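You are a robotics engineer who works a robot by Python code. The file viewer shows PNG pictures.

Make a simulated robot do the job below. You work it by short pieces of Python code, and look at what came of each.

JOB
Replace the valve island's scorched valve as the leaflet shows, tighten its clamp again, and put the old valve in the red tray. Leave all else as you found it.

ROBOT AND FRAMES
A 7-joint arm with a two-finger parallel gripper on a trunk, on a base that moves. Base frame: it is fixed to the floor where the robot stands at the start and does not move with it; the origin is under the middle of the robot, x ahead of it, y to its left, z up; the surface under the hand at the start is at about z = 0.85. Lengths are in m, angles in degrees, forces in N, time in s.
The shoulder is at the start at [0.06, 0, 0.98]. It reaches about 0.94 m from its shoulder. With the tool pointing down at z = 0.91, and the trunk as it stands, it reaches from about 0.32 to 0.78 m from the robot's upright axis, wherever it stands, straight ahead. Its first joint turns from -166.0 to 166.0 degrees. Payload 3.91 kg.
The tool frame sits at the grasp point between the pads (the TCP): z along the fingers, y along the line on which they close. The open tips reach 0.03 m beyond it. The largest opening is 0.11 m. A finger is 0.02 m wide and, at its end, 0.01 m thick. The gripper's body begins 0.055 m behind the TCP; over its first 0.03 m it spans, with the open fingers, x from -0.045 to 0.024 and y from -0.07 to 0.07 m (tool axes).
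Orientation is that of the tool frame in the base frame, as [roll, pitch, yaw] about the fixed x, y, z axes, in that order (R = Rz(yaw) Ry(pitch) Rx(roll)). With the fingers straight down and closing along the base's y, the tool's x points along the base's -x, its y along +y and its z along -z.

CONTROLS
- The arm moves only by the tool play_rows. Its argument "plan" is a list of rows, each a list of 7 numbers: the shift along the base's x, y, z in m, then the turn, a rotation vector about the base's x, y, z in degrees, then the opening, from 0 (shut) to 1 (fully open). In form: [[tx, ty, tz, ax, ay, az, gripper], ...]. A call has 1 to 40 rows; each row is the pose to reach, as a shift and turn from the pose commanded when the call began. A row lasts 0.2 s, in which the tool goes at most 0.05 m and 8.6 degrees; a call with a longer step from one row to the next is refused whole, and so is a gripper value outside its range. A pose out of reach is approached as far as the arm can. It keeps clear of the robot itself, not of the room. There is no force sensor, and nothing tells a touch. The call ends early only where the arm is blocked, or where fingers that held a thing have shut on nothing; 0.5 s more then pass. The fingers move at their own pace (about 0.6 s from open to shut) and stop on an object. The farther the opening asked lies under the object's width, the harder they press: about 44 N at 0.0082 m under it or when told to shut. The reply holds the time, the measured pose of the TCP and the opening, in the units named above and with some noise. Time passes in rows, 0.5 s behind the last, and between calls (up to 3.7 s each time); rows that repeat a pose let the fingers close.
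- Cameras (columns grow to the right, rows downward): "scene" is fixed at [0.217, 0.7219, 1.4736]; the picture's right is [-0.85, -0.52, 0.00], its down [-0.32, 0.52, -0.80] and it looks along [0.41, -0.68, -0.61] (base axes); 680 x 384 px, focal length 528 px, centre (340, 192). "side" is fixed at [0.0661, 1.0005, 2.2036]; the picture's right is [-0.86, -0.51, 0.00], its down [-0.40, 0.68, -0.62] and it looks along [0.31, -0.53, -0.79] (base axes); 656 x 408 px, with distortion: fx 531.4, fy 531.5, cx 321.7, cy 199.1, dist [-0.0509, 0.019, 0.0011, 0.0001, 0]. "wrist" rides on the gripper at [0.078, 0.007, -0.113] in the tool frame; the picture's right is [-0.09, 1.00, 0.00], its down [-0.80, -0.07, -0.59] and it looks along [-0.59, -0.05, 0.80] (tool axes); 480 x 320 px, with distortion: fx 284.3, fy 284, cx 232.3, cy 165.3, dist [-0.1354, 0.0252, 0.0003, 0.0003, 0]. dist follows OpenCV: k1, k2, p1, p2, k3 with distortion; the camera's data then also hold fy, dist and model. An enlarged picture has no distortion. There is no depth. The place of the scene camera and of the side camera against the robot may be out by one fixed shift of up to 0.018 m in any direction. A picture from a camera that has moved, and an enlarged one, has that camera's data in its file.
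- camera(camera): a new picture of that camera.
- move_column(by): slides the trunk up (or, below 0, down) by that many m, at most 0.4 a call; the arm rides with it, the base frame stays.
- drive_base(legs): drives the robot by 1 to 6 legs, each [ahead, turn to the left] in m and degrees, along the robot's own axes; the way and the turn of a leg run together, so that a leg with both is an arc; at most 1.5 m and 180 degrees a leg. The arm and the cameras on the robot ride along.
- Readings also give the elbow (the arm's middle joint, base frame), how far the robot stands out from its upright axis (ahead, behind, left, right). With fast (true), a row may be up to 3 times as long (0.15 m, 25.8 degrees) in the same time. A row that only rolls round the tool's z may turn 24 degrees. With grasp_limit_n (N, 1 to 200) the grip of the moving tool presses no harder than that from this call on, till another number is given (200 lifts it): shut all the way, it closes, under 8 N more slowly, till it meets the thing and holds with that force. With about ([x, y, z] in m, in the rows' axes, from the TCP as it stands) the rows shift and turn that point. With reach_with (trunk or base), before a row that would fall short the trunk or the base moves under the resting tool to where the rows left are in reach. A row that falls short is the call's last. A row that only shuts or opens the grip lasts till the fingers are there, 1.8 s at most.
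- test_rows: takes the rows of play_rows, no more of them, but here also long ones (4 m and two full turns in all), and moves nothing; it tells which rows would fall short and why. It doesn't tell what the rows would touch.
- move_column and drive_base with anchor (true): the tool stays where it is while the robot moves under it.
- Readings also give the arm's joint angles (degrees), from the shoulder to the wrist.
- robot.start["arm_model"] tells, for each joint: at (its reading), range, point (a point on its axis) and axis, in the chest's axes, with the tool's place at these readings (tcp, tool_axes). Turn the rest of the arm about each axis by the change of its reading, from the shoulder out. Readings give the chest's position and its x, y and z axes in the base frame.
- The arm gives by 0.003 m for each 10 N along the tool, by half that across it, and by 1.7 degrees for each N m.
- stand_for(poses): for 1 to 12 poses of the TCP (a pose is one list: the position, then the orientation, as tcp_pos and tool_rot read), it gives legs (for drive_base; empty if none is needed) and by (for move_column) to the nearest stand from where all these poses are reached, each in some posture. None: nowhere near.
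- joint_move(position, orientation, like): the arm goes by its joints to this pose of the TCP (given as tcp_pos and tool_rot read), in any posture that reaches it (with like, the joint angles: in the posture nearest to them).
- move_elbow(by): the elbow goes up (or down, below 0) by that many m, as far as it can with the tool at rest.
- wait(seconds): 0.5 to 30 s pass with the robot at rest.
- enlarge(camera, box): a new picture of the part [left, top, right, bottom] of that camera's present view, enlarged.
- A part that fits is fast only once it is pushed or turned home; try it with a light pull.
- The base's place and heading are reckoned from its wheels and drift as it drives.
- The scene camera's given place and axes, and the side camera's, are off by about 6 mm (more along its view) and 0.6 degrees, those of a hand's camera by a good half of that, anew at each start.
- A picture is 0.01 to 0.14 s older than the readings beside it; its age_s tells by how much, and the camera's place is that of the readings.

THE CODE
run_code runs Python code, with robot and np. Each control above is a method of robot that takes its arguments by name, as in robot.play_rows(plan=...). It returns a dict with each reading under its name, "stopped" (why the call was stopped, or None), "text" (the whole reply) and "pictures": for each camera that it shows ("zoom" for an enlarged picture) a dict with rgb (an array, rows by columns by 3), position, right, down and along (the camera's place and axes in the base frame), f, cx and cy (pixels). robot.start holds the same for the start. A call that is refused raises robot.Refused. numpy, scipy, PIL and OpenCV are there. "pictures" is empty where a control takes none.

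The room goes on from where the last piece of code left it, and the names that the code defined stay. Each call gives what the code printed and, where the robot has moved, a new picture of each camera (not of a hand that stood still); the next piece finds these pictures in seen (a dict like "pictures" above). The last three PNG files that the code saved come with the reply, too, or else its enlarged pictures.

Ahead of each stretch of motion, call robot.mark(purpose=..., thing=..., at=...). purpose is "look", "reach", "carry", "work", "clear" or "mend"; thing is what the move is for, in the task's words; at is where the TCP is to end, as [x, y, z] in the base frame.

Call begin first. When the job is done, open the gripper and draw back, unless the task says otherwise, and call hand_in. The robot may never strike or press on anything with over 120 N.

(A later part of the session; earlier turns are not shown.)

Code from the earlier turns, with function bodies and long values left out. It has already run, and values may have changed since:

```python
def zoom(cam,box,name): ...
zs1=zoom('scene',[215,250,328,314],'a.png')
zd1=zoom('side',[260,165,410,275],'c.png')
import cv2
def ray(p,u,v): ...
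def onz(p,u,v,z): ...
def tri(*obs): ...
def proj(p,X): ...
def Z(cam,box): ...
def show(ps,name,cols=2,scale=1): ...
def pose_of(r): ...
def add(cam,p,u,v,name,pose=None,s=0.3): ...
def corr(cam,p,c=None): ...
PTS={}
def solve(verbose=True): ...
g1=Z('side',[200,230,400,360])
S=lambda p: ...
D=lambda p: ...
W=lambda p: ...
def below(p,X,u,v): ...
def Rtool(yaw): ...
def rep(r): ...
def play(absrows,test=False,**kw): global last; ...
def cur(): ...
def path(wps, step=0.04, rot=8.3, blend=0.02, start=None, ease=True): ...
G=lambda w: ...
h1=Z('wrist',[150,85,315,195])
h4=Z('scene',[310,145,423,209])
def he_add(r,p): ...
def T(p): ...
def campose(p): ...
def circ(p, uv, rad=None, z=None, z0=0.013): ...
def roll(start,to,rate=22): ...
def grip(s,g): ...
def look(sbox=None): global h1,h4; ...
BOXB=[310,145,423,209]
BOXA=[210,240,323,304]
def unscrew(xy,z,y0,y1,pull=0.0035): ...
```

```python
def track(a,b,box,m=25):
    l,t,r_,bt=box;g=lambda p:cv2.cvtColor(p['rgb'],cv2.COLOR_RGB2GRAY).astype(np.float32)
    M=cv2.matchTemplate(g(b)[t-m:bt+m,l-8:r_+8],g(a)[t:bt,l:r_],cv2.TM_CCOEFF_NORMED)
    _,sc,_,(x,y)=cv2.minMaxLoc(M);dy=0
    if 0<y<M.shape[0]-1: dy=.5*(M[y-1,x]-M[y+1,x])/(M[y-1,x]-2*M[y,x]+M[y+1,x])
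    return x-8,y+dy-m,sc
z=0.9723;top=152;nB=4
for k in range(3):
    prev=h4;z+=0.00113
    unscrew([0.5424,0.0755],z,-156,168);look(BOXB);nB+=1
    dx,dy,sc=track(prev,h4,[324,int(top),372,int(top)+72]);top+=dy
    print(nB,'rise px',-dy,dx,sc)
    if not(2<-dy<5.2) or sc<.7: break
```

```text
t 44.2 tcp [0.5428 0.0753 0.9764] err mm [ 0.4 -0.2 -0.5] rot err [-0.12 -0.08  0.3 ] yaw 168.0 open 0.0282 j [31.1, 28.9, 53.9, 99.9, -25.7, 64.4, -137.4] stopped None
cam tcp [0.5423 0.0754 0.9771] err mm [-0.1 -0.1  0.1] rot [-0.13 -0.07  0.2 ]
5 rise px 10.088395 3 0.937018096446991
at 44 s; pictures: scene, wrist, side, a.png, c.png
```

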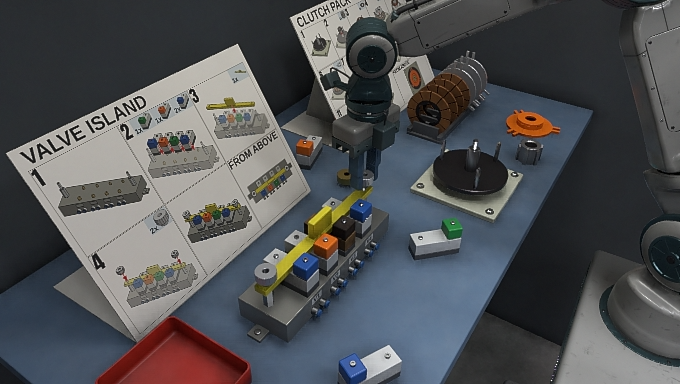

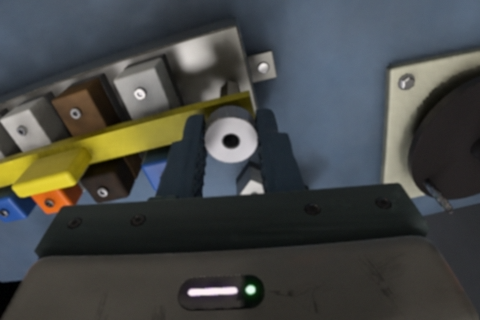

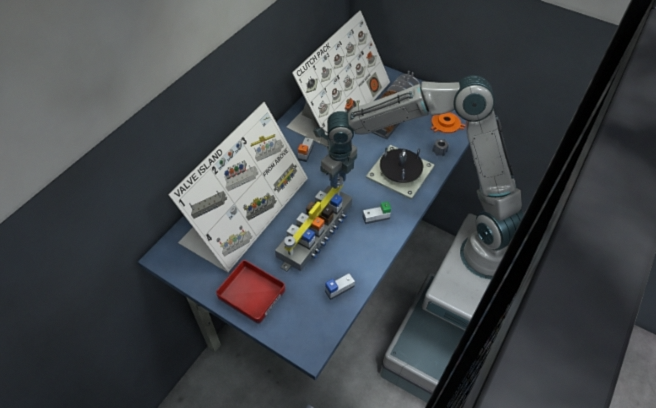

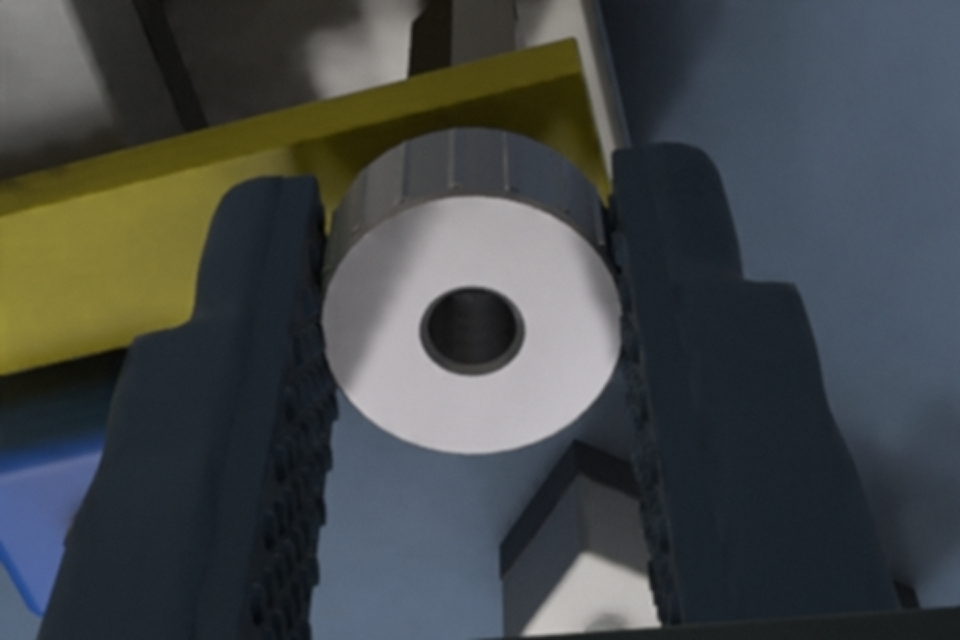

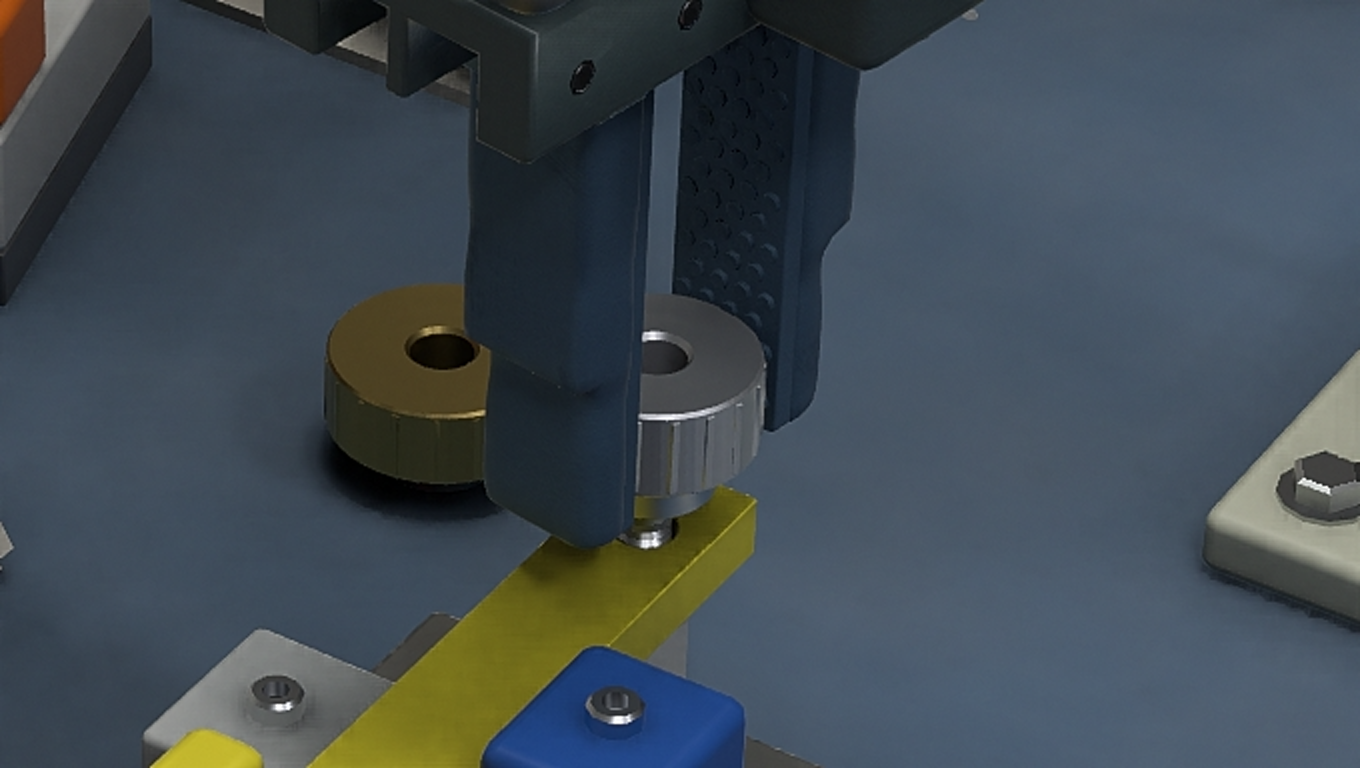

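```python
PB=np.array([0.41,0.175,0.8852]);PA=np.array([0.41,0.25,0.8852])
robot.mark(purpose='carry',thing='clamp nut beside V4',at=PB.tolist())
rows=path([[0.5424,0.0757,1.02,160,0],[0.425,0.165,1.0,62,0],[*PB[:2],0.93,28,0],[*PB[:2],0.895,20,0]],step=0.03,blend=0.028)
rows+=[np.r_[PB[:2],0.889,20,0],np.r_[PB,20,0]]
print(len(rows));print(np.array(rows)[:6])
play(rows);look([350,230,463,294])
show([Z('scene',BOXB)],'b.png',scale=2)
```

```text
22
[[  0.5424   0.0756   0.9913 165.3308   0.    ]
 [  0.5386   0.0786   1.0119 158.2117   0.    ]
 [  0.5304   0.0848   1.0164 150.2601   0.    ]
 [  0.5212   0.0918   1.0163 142.3086   0.    ]
 [  0.5117   0.0991   1.0148 134.357    0.    ]
 [  0.5022   0.1063   1.0131 126.4054   0.    ]]
t 48.8 tcp [0.4113 0.1758 0.8841] err mm [ 1.3  0.8 -1.1] rot err [ 0.06  0.13 -0.2 ] yaw 20.0 open 0.0282 j [2.6, 18.4, 33.3, 124.4, -15.2, 41.2, 21.0] stopped None
cam tcp [0.4092 0.1754 0.8848] err mm [-0.8  0.4 -0.4] rot [ 0.03  0.26 -0.07]
at 49 s; pictures: scene, wrist, side, a.png, c.png, b.png
```

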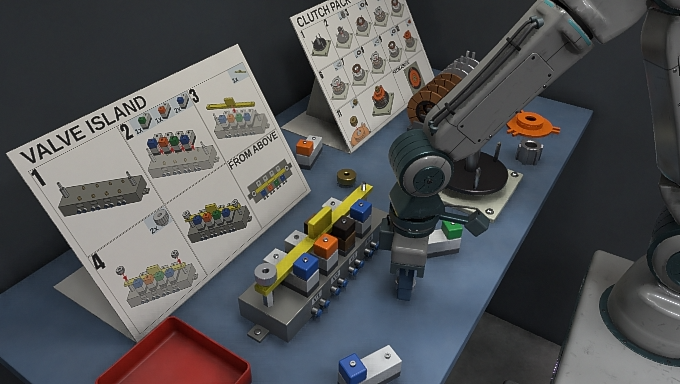

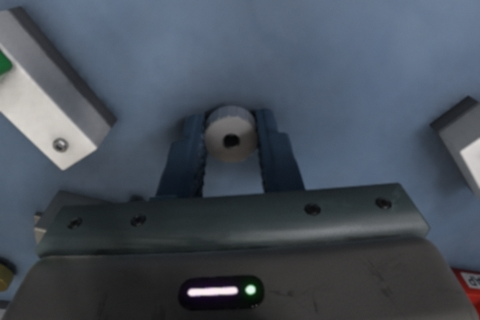

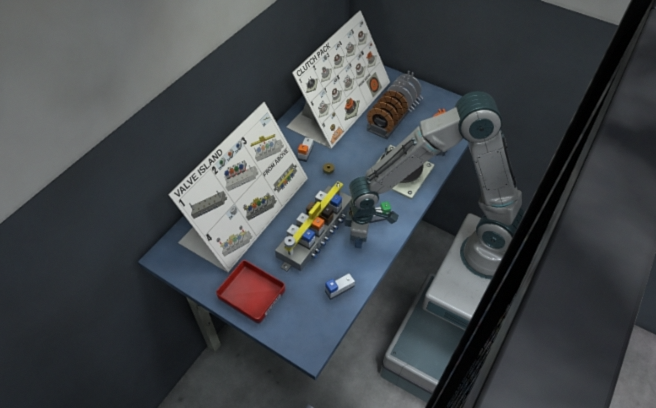

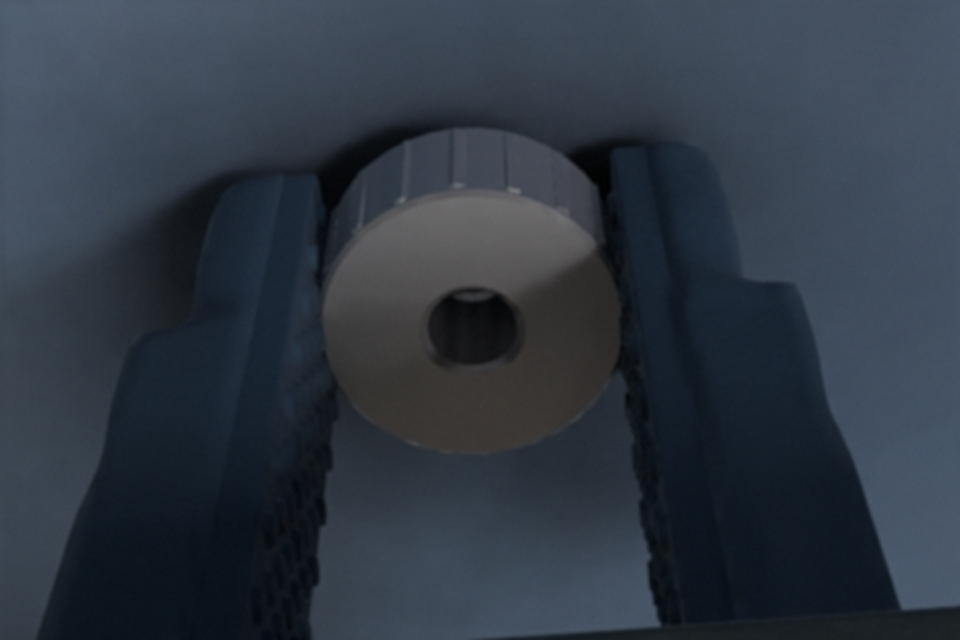

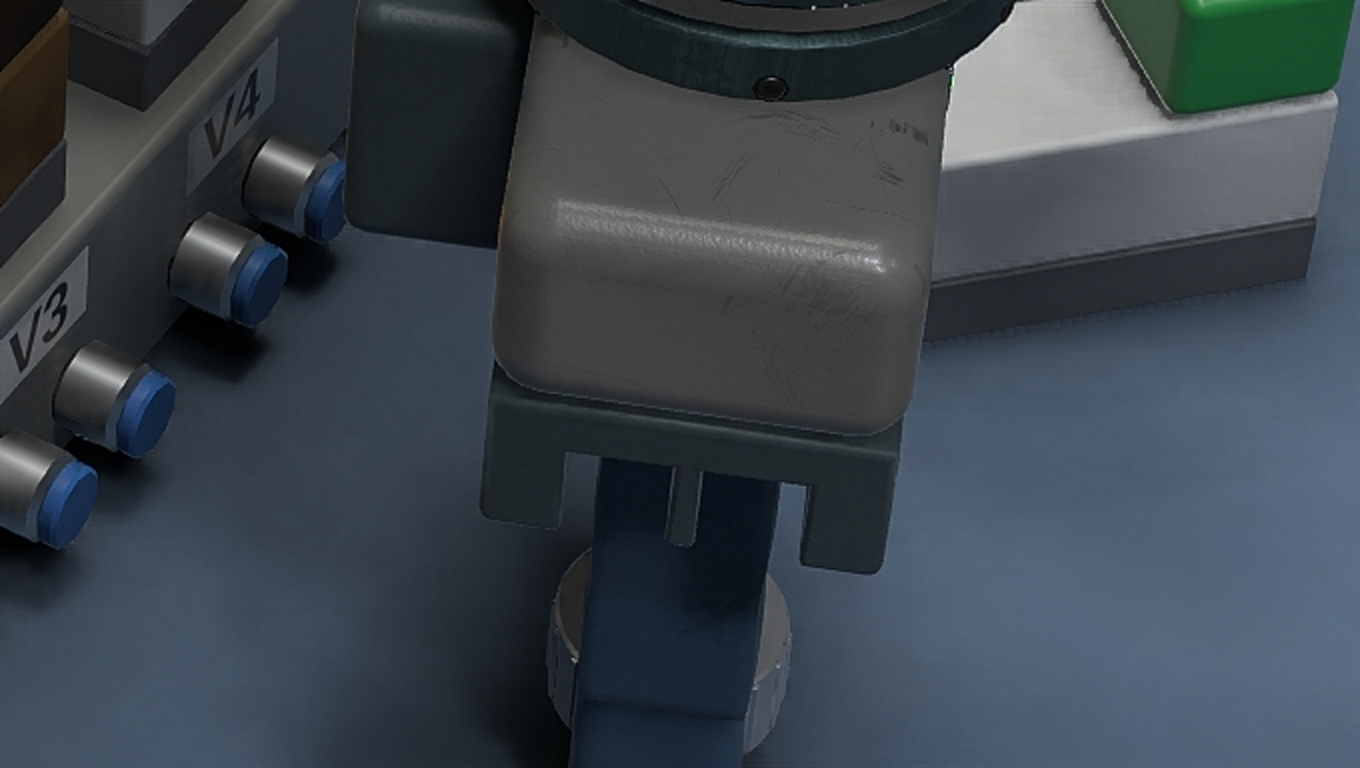

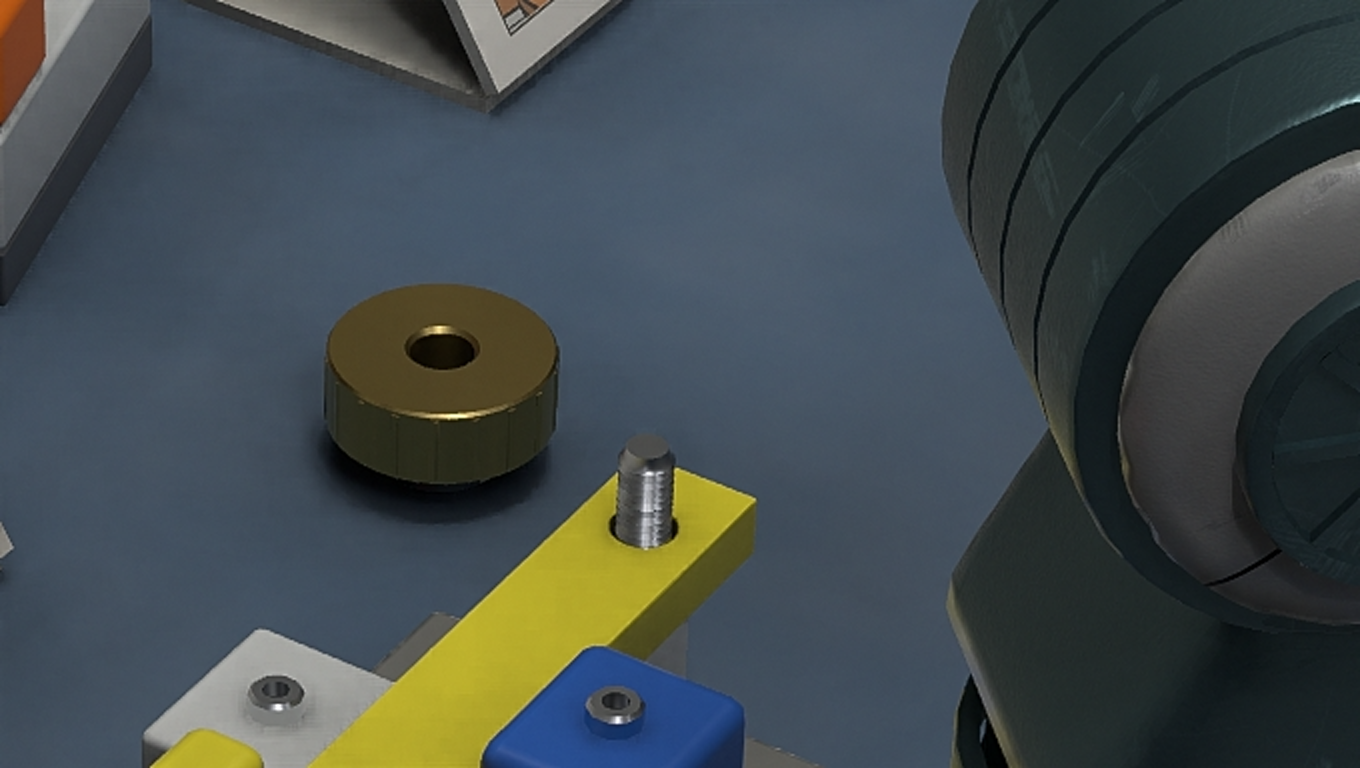

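```python
gz=Z('wrist',[0,90,135,180]);show([gz],'b.png',scale=2);studB=Z('scene',BOXB)
A=PTS['nutA']
robot.mark(purpose='clear',thing='clamp nut beside V4',at=PB.tolist())
play(grip(cur(),G(0.046)))
robot.mark(purpose='reach',thing='clamp nut beside V1',at=[float(A[0]),float(A[1]),0.969])
rows=path([[*PB[:2],0.97,0,G(.046)],[0.47,0.24,1.02,-55,G(.046)],[A[0],A[1],1.015,-124,G(.046)],[A[0],A[1],0.995,-132,G(.046)]],blend=0.04,step=0.035)
print(len(rows));play(rows);look(BOXA)
```

```text
t 49.4 tcp [0.4112 0.176  0.8841] err mm [ 1.2  1.  -1.1] rot err [ 0.06  0.13 -0.2 ] yaw 20.0 open 0.0466 j [2.6, 18.5, 33.3, 124.4, -15.2, 41.2, 21.1] stopped None
20
t 54.2 tcp [0.5512 0.3296 0.9958] err mm [0.  0.3 0.8] rot err [-0.07  0.07 -0.  ] yaw -132.0 open 0.0466 j [-28.3, 34.8, 9.2, 73.3, -5.5, 72.3, 169.5] stopped None
cam tcp [0.5515 0.3302 0.9958] err mm [0.3 0.9 0.8] rot [0.03 0.07 0.09]
at 54 s; pictures: scene, wrist, side, b.png, a.png, c.png
```

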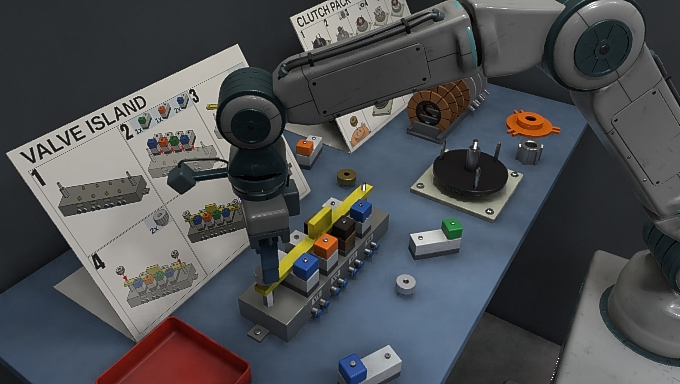

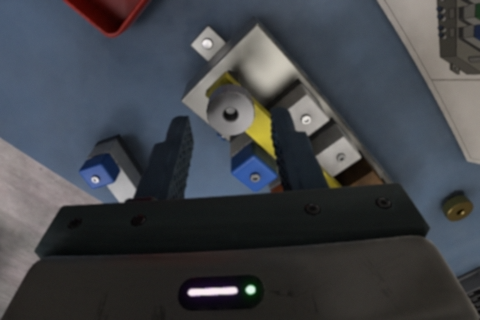

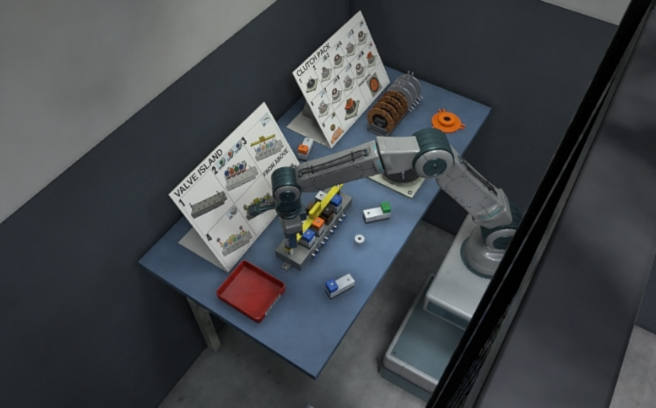

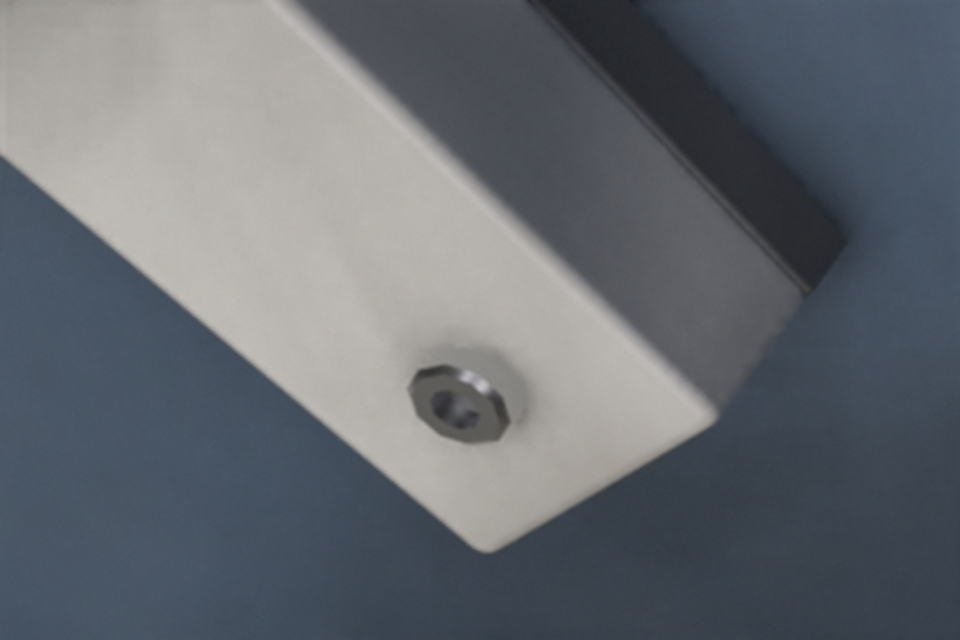

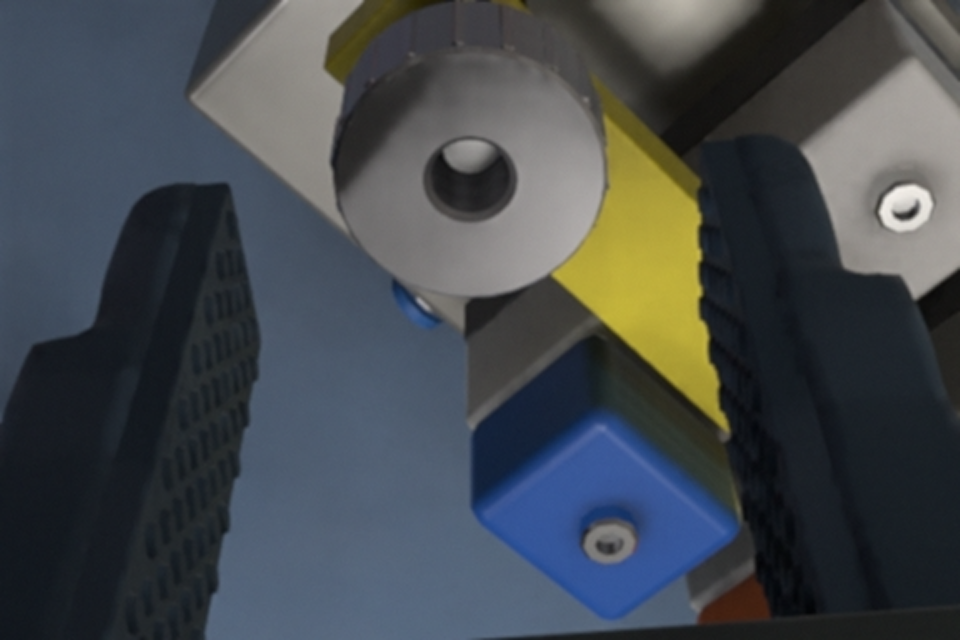

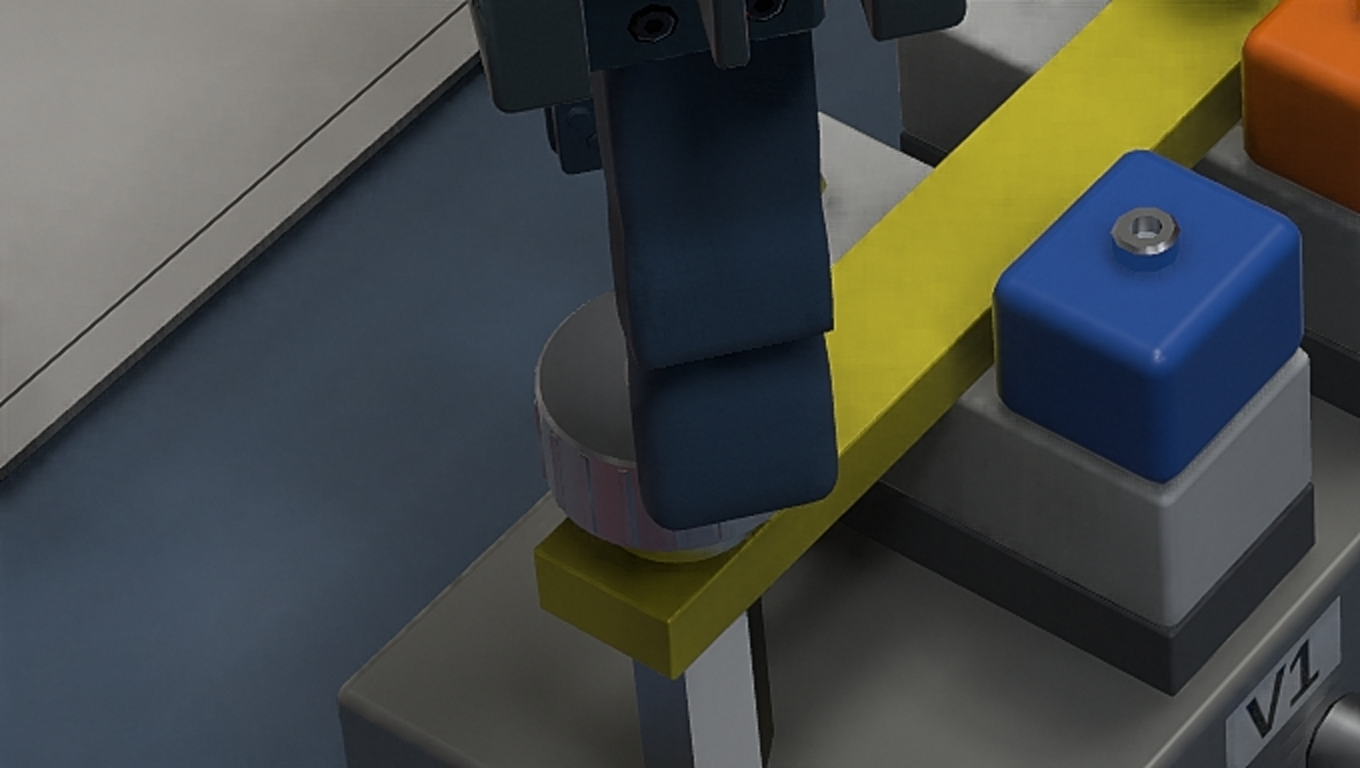

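```python
print(onz(W(h1),470/2,178/2,0.9557), onz(T(h1),470/2,178/2,0.9955-0.9557))
add('wrist',h1,470/2,178/2,'nutA',s=.8);add('wrist',h1,609/2,542/2,'V1c',s=.8);add('scene',h4,1146/2,228/2,'V1c');add('side',g1,710/2,17/2,'V1c')
add('wrist',h1,906/2,208/2,'V1r',s=.8);add('scene',zs1,366,33,'V1r');add('side',zd1,170,240,'V1r')
add('wrist',h1,188/2,96/2,'cornerA',s=.8);add('wrist',gz,456/2,409/2,'Gr',s=1.)
solve()
```

```text
[0.5523 0.3318 0.9557] [ 0.002  -0.0004  0.0398]
scene [ 0.0077 -0.0039  0.0098] [-0.1544  0.7344 -0.3228] sd [0.002  0.0018 0.0013] [0.1299 0.1371 0.1087]
side [ 0.0104 -0.0041  0.0151] [-0.3555 -0.0147 -0.138 ] sd [0.0042 0.0039 0.0032] [0.1479 0.1554 0.1265]
wrist [-0.0007  0.0015 -0.0062] [-0.1389  0.349   0.2581] sd [0.0004 0.0004 0.0007] [0.1102 0.0742 0.0853]
Gc [0.3892 0.049  0.9083] [0.0004 0.0005 0.001 ]
Gr [0.4273 0.0873 0.886 ] [0.0005 0.0004 0.0009]
T:Lm [-0.0095 -0.0555  0.0302] [0.0002 0.0002 0.0005]
T:Lp [ 0.0096 -0.0555  0.0301] [0.0002 0.0002 0.0005]
T:Rm [-0.0095  0.0557  0.0301] [0.0002 0.0003 0.0005]
T:Rp [0.0097 0.0557 0.0301] [0.0002 0.0003 0.0005]
T:s1 [ 0.0229  0.0454 -0.0635] [0.0005 0.0004 0.0007]
T:s2 [ 0.023   0.0246 -0.0635] [0.0005 0.0003 0.0007]
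V1c [0.5232 0.2791 0.9481] [0.0005 0.0007 0.0011]
V1r [0.5771 0.2775 0.9259] [0.0005 0.0008 0.0013]
V3c [0.5188 0.1802 0.9492] [0.0003 0.0003 0.0007]
V3r [0.5723 0.1783 0.9274] [0.0003 0.0003 0.0009]
V4c [0.5171 0.1306 0.9492] [0.0003 0.0002 0.0007]
V4r [0.5705 0.1286 0.9273] [0.0003 0.0002 0.0008]
brass [ 0.631  -0.0212  0.8716] [0.0003 0.0007 0.0014]
cornerA [0.5094 0.3491 0.889 ] [0.0005 0.0005 0.0009]
cornerB [0.4968 0.0632 0.889 ] [0.0005 0.0004 0.0009]
nutA [0.5521 0.3314 0.9555] [0.0004 0.0004 0.0007]
nutB [0.5419 0.077  0.9555] [0.0003 0.0002 0.0007]
  res wrist brass [-0.6128  0.2123]
cost 24.537119290943107
at 54 s; pictures: none, as the robot has not moved
```

```python
XA=np.array([0.5523,0.3306]);XB=np.array([0.5424,0.0757])
rows=path([[*XA,0.969,-131,G(0.040)]],step=0.015)
play(rows+grip(rows[-1],0))
robot.mark(purpose='work',thing='clamp nut beside V1',at=[*XA.tolist(),0.977])
play(roll(cur(),193));look(BOXA)
```

```text
t 55.5 tcp [0.5515 0.3304 0.9689] err mm [-0.8 -0.2 -0.1] rot err [-0.01  0.14 -0.1 ] yaw -131.0 open 0.0286 j [-28.3, 36.1, 9.0, 75.4, -5.6, 69.1, 168.7] stopped None
t 59.3 tcp [0.5514 0.3314 0.9704] err mm [-0.9  0.8  1.4] rot err [ 0.14 -0.17  0.  ] yaw 193.0 open 0.0286 j [2.8, 56.9, 75.0, 75.5, -54.2, 85.7, -126.2] stopped None
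cam tcp [0.5525 0.3322 0.9704] err mm [0.2 1.6 1.4] rot [ 0.16 -0.15 -0.1 ]
at 59 s; pictures: scene, wrist, side, a.png, c.png
```

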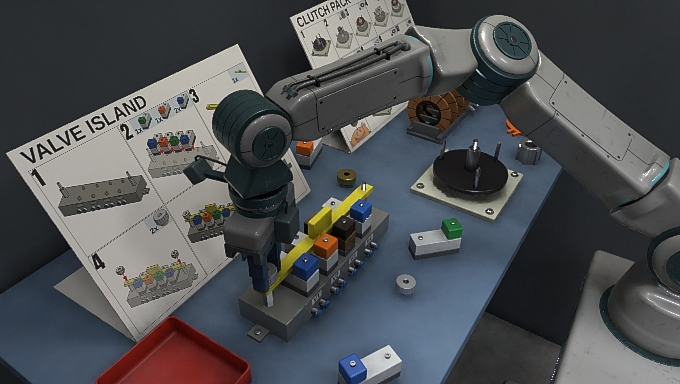

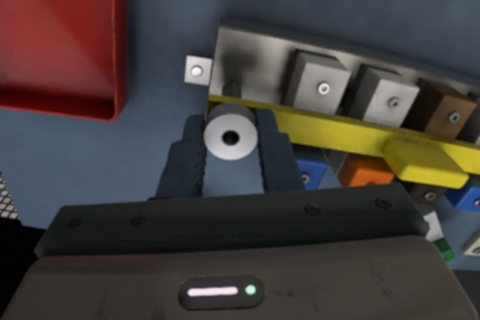

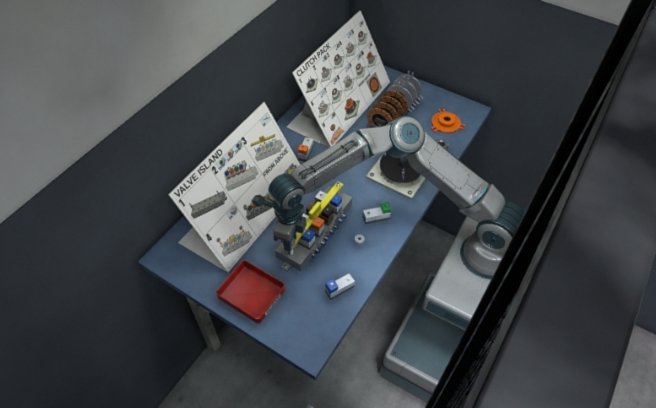

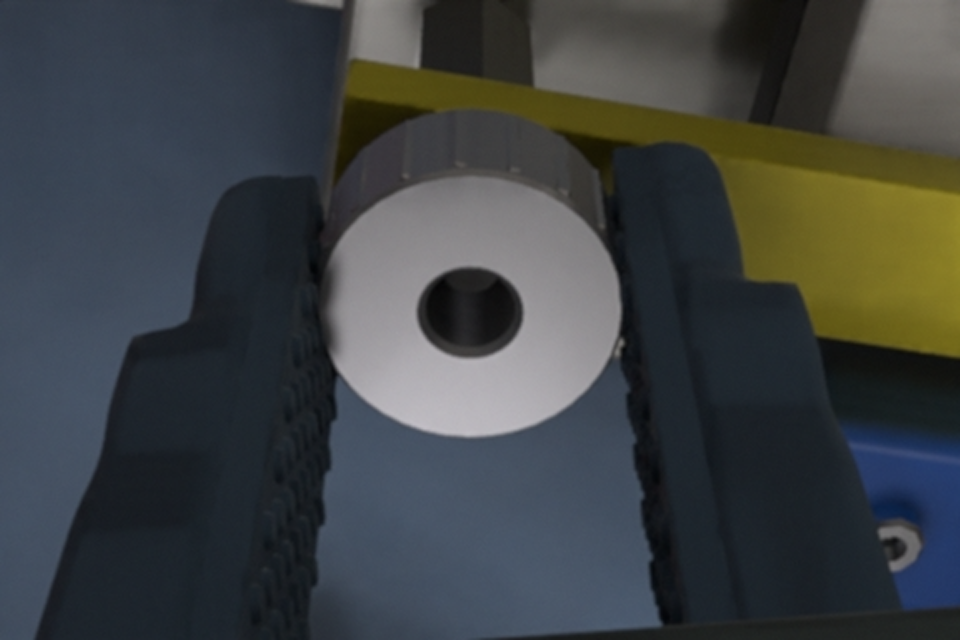

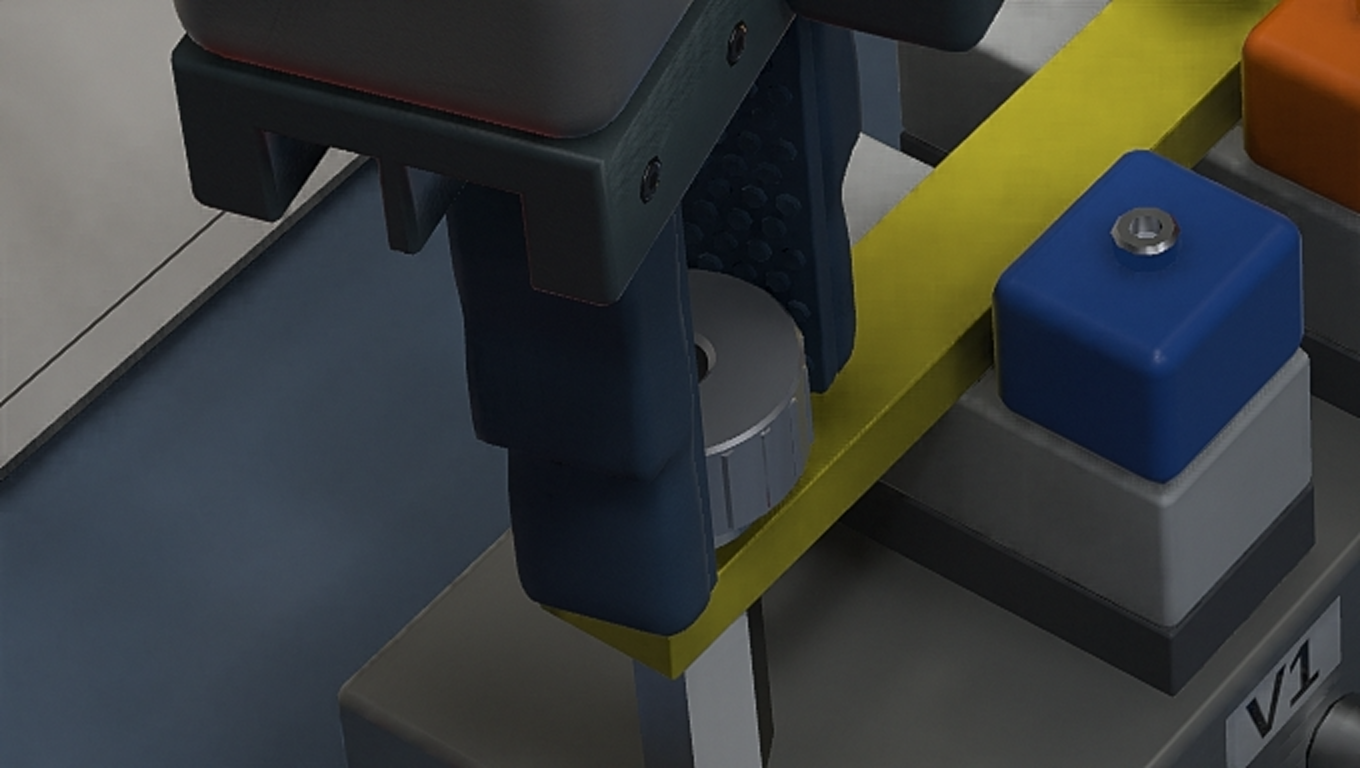

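```python
XA=np.array([0.5528,0.3313]);z=0.969
for k in range(4):
    prev=h4;z+=0.00105
    unscrew(XA,z,-129,171);look(BOXA)
    if k>0:
        dx,dy,sc=track(prev,h4,[345,130,405,225]);print(k+2,'rise px',-dy,dx,sc)
        if not(2<-dy<5.5) or sc<.7: break
print(z)
```

```text
t 67.3 tcp [0.5526 0.332  0.971 ] err mm [-0.2  0.7 -2.5] rot err [ 0.05 -0.31  0.1 ] yaw 171.0 open 0.0285 j [1.8, 54.5, 71.0, 75.0, -50.9, 83.7, -106.0] stopped None
cam tcp [0.5525 0.3321 0.9703] err mm [-0.3  0.8 -3.2] rot [-0.09 -0.16  0.03]
t 75.3 tcp [0.5525 0.3312 0.9717] err mm [-0.3 -0.1 -2.9] rot err [-0.03 -0.2   0.2 ] yaw 171.0 open 0.0285 j [1.6, 54.3, 70.6, 74.8, -50.4, 83.8, -106.4] stopped None
cam tcp [0.5537 0.3311 0.9733] err mm [ 0.9 -0.2 -1.3] rot [-0.07 -0.08  0.16]
3 rise px 3.1321392 -1 0.9622003436088562
t 83.5 tcp [0.5522 0.3312 0.9718] err mm [-0.6 -0.1 -3.8] rot err [0.02 0.1  0.2 ] yaw 171.0 open 0.0283 j [1.8, 54.8, 71.5, 74.8, -51.1, 84.3, -106.1] stopped None
cam tcp [0.5533 0.3317 0.9723] err mm [ 0.5  0.4 -3.4] rot [0.09 0.01 0.21]
4 rise px 3.4077358 0 0.9567176699638367
t 91.6 tcp [0.5534 0.3326 0.9759] err mm [ 0.6  1.3 -0.8] rot err [-0.11 -0.08  0.1 ] yaw 171.0 open 0.0285 j [1.6, 54.6, 71.3, 74.5, -51.0, 84.5, -106.2] stopped None
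cam tcp [0.5543 0.3327 0.9764] err mm [ 1.5  1.4 -0.3] rot [-0.11 -0.2   0.17]
5 rise px 7.9060726 -2 0.969609260559082
0.9732
at 92 s; pictures: scene, wrist, side, a.png, c.png
```

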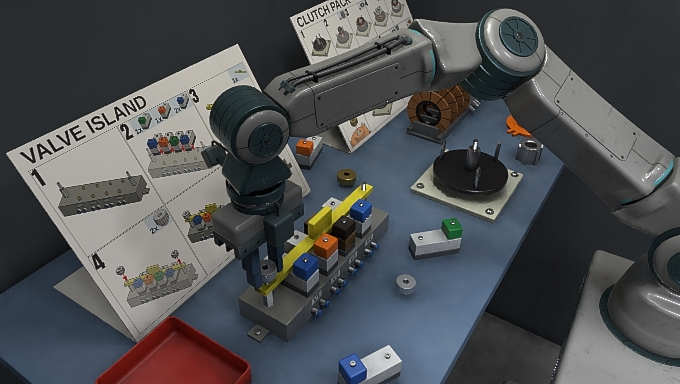

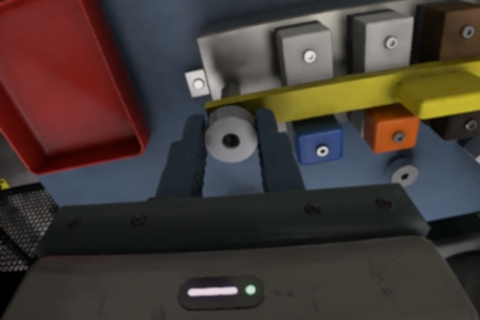

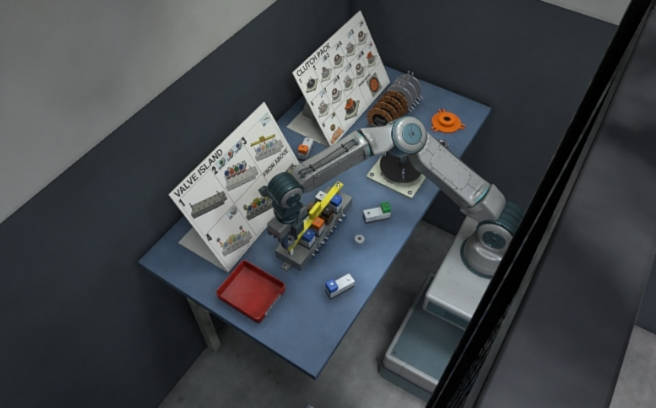

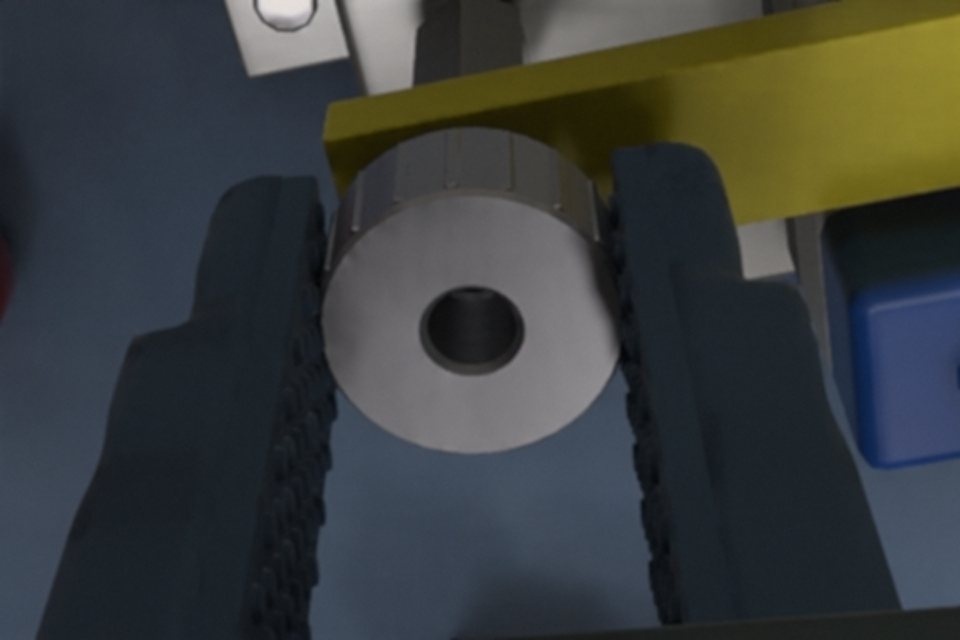

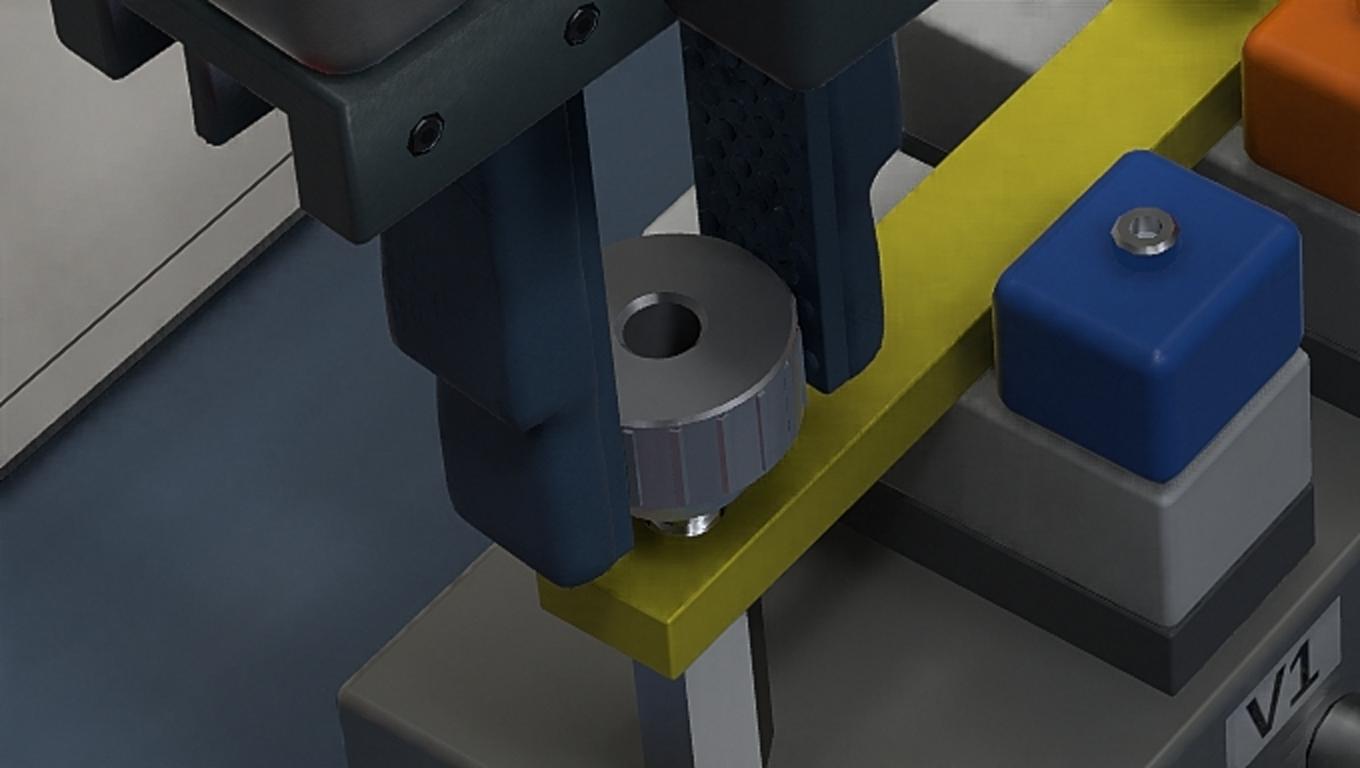

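```python
robot.mark(purpose='carry',thing='clamp nut beside V1',at=PA.tolist())
rows=path([[*XA,1.02,168,0],[0.425,0.26,0.99,130,0],[*PA[:2],0.93,121,0],[*PA[:2],0.895,120,0]],step=0.03,blend=0.028)
rows+=[np.r_[PA[:2],0.889,120,0],np.r_[PA,120,0]]
play(rows)
studA=Z('scene',BOXA)
robot.mark(purpose='clear',thing='clamp nut beside V1',at=PA.tolist())
play(grip(cur(),G(0.044)))
XH=(XA+XB)/2
robot.mark(purpose='reach',thing='clamp bar',at=[*XH.tolist(),0.979])
rows=path([[*PA[:2],0.98,115,G(.044)],[0.50,0.22,1.03,95,G(.036)],[*XH,1.025,87.7,G(.032)],[*XH,1.003,87.7,G(.032)]],blend=0.04,step=0.035)
play(rows);look([265,180,378,244]);show([studA],'b.png',scale=2)
```

```text
t 94.7 tcp [0.4103 0.2499 0.8856] err mm [ 0.3 -0.1  0.4] rot err [-0.   0.   0.2] yaw 120.0 open 0.0285 j [14.8, 36.8, 65.2, 117.3, -42.3, 53.8, -46.7] stopped None
t 95.2 tcp [0.4106 0.2501 0.8858] err mm [0.6 0.1 0.6] rot err [-0.   0.   0.2] yaw 120.0 open 0.0434 j [14.8, 36.8, 65.2, 117.3, -42.3, 53.9, -46.7] stopped None
t 97.7 tcp [0.5464 0.2052 1.0024] err mm [-1.2  1.7 -0.6] rot err [-0.2   0.11 -0.1 ] yaw 87.7 open 0.0316 j [16.7, 37.0, 60.7, 88.4, -33.2, 74.4, -39.3] stopped None
cam tcp [0.5469 0.2059 1.0023] err mm [-0.7  2.4 -0.7] rot [-0.12  0.13 -0.04]
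at 98 s; pictures: scene, wrist, side, a.png, c.png, b.png
```

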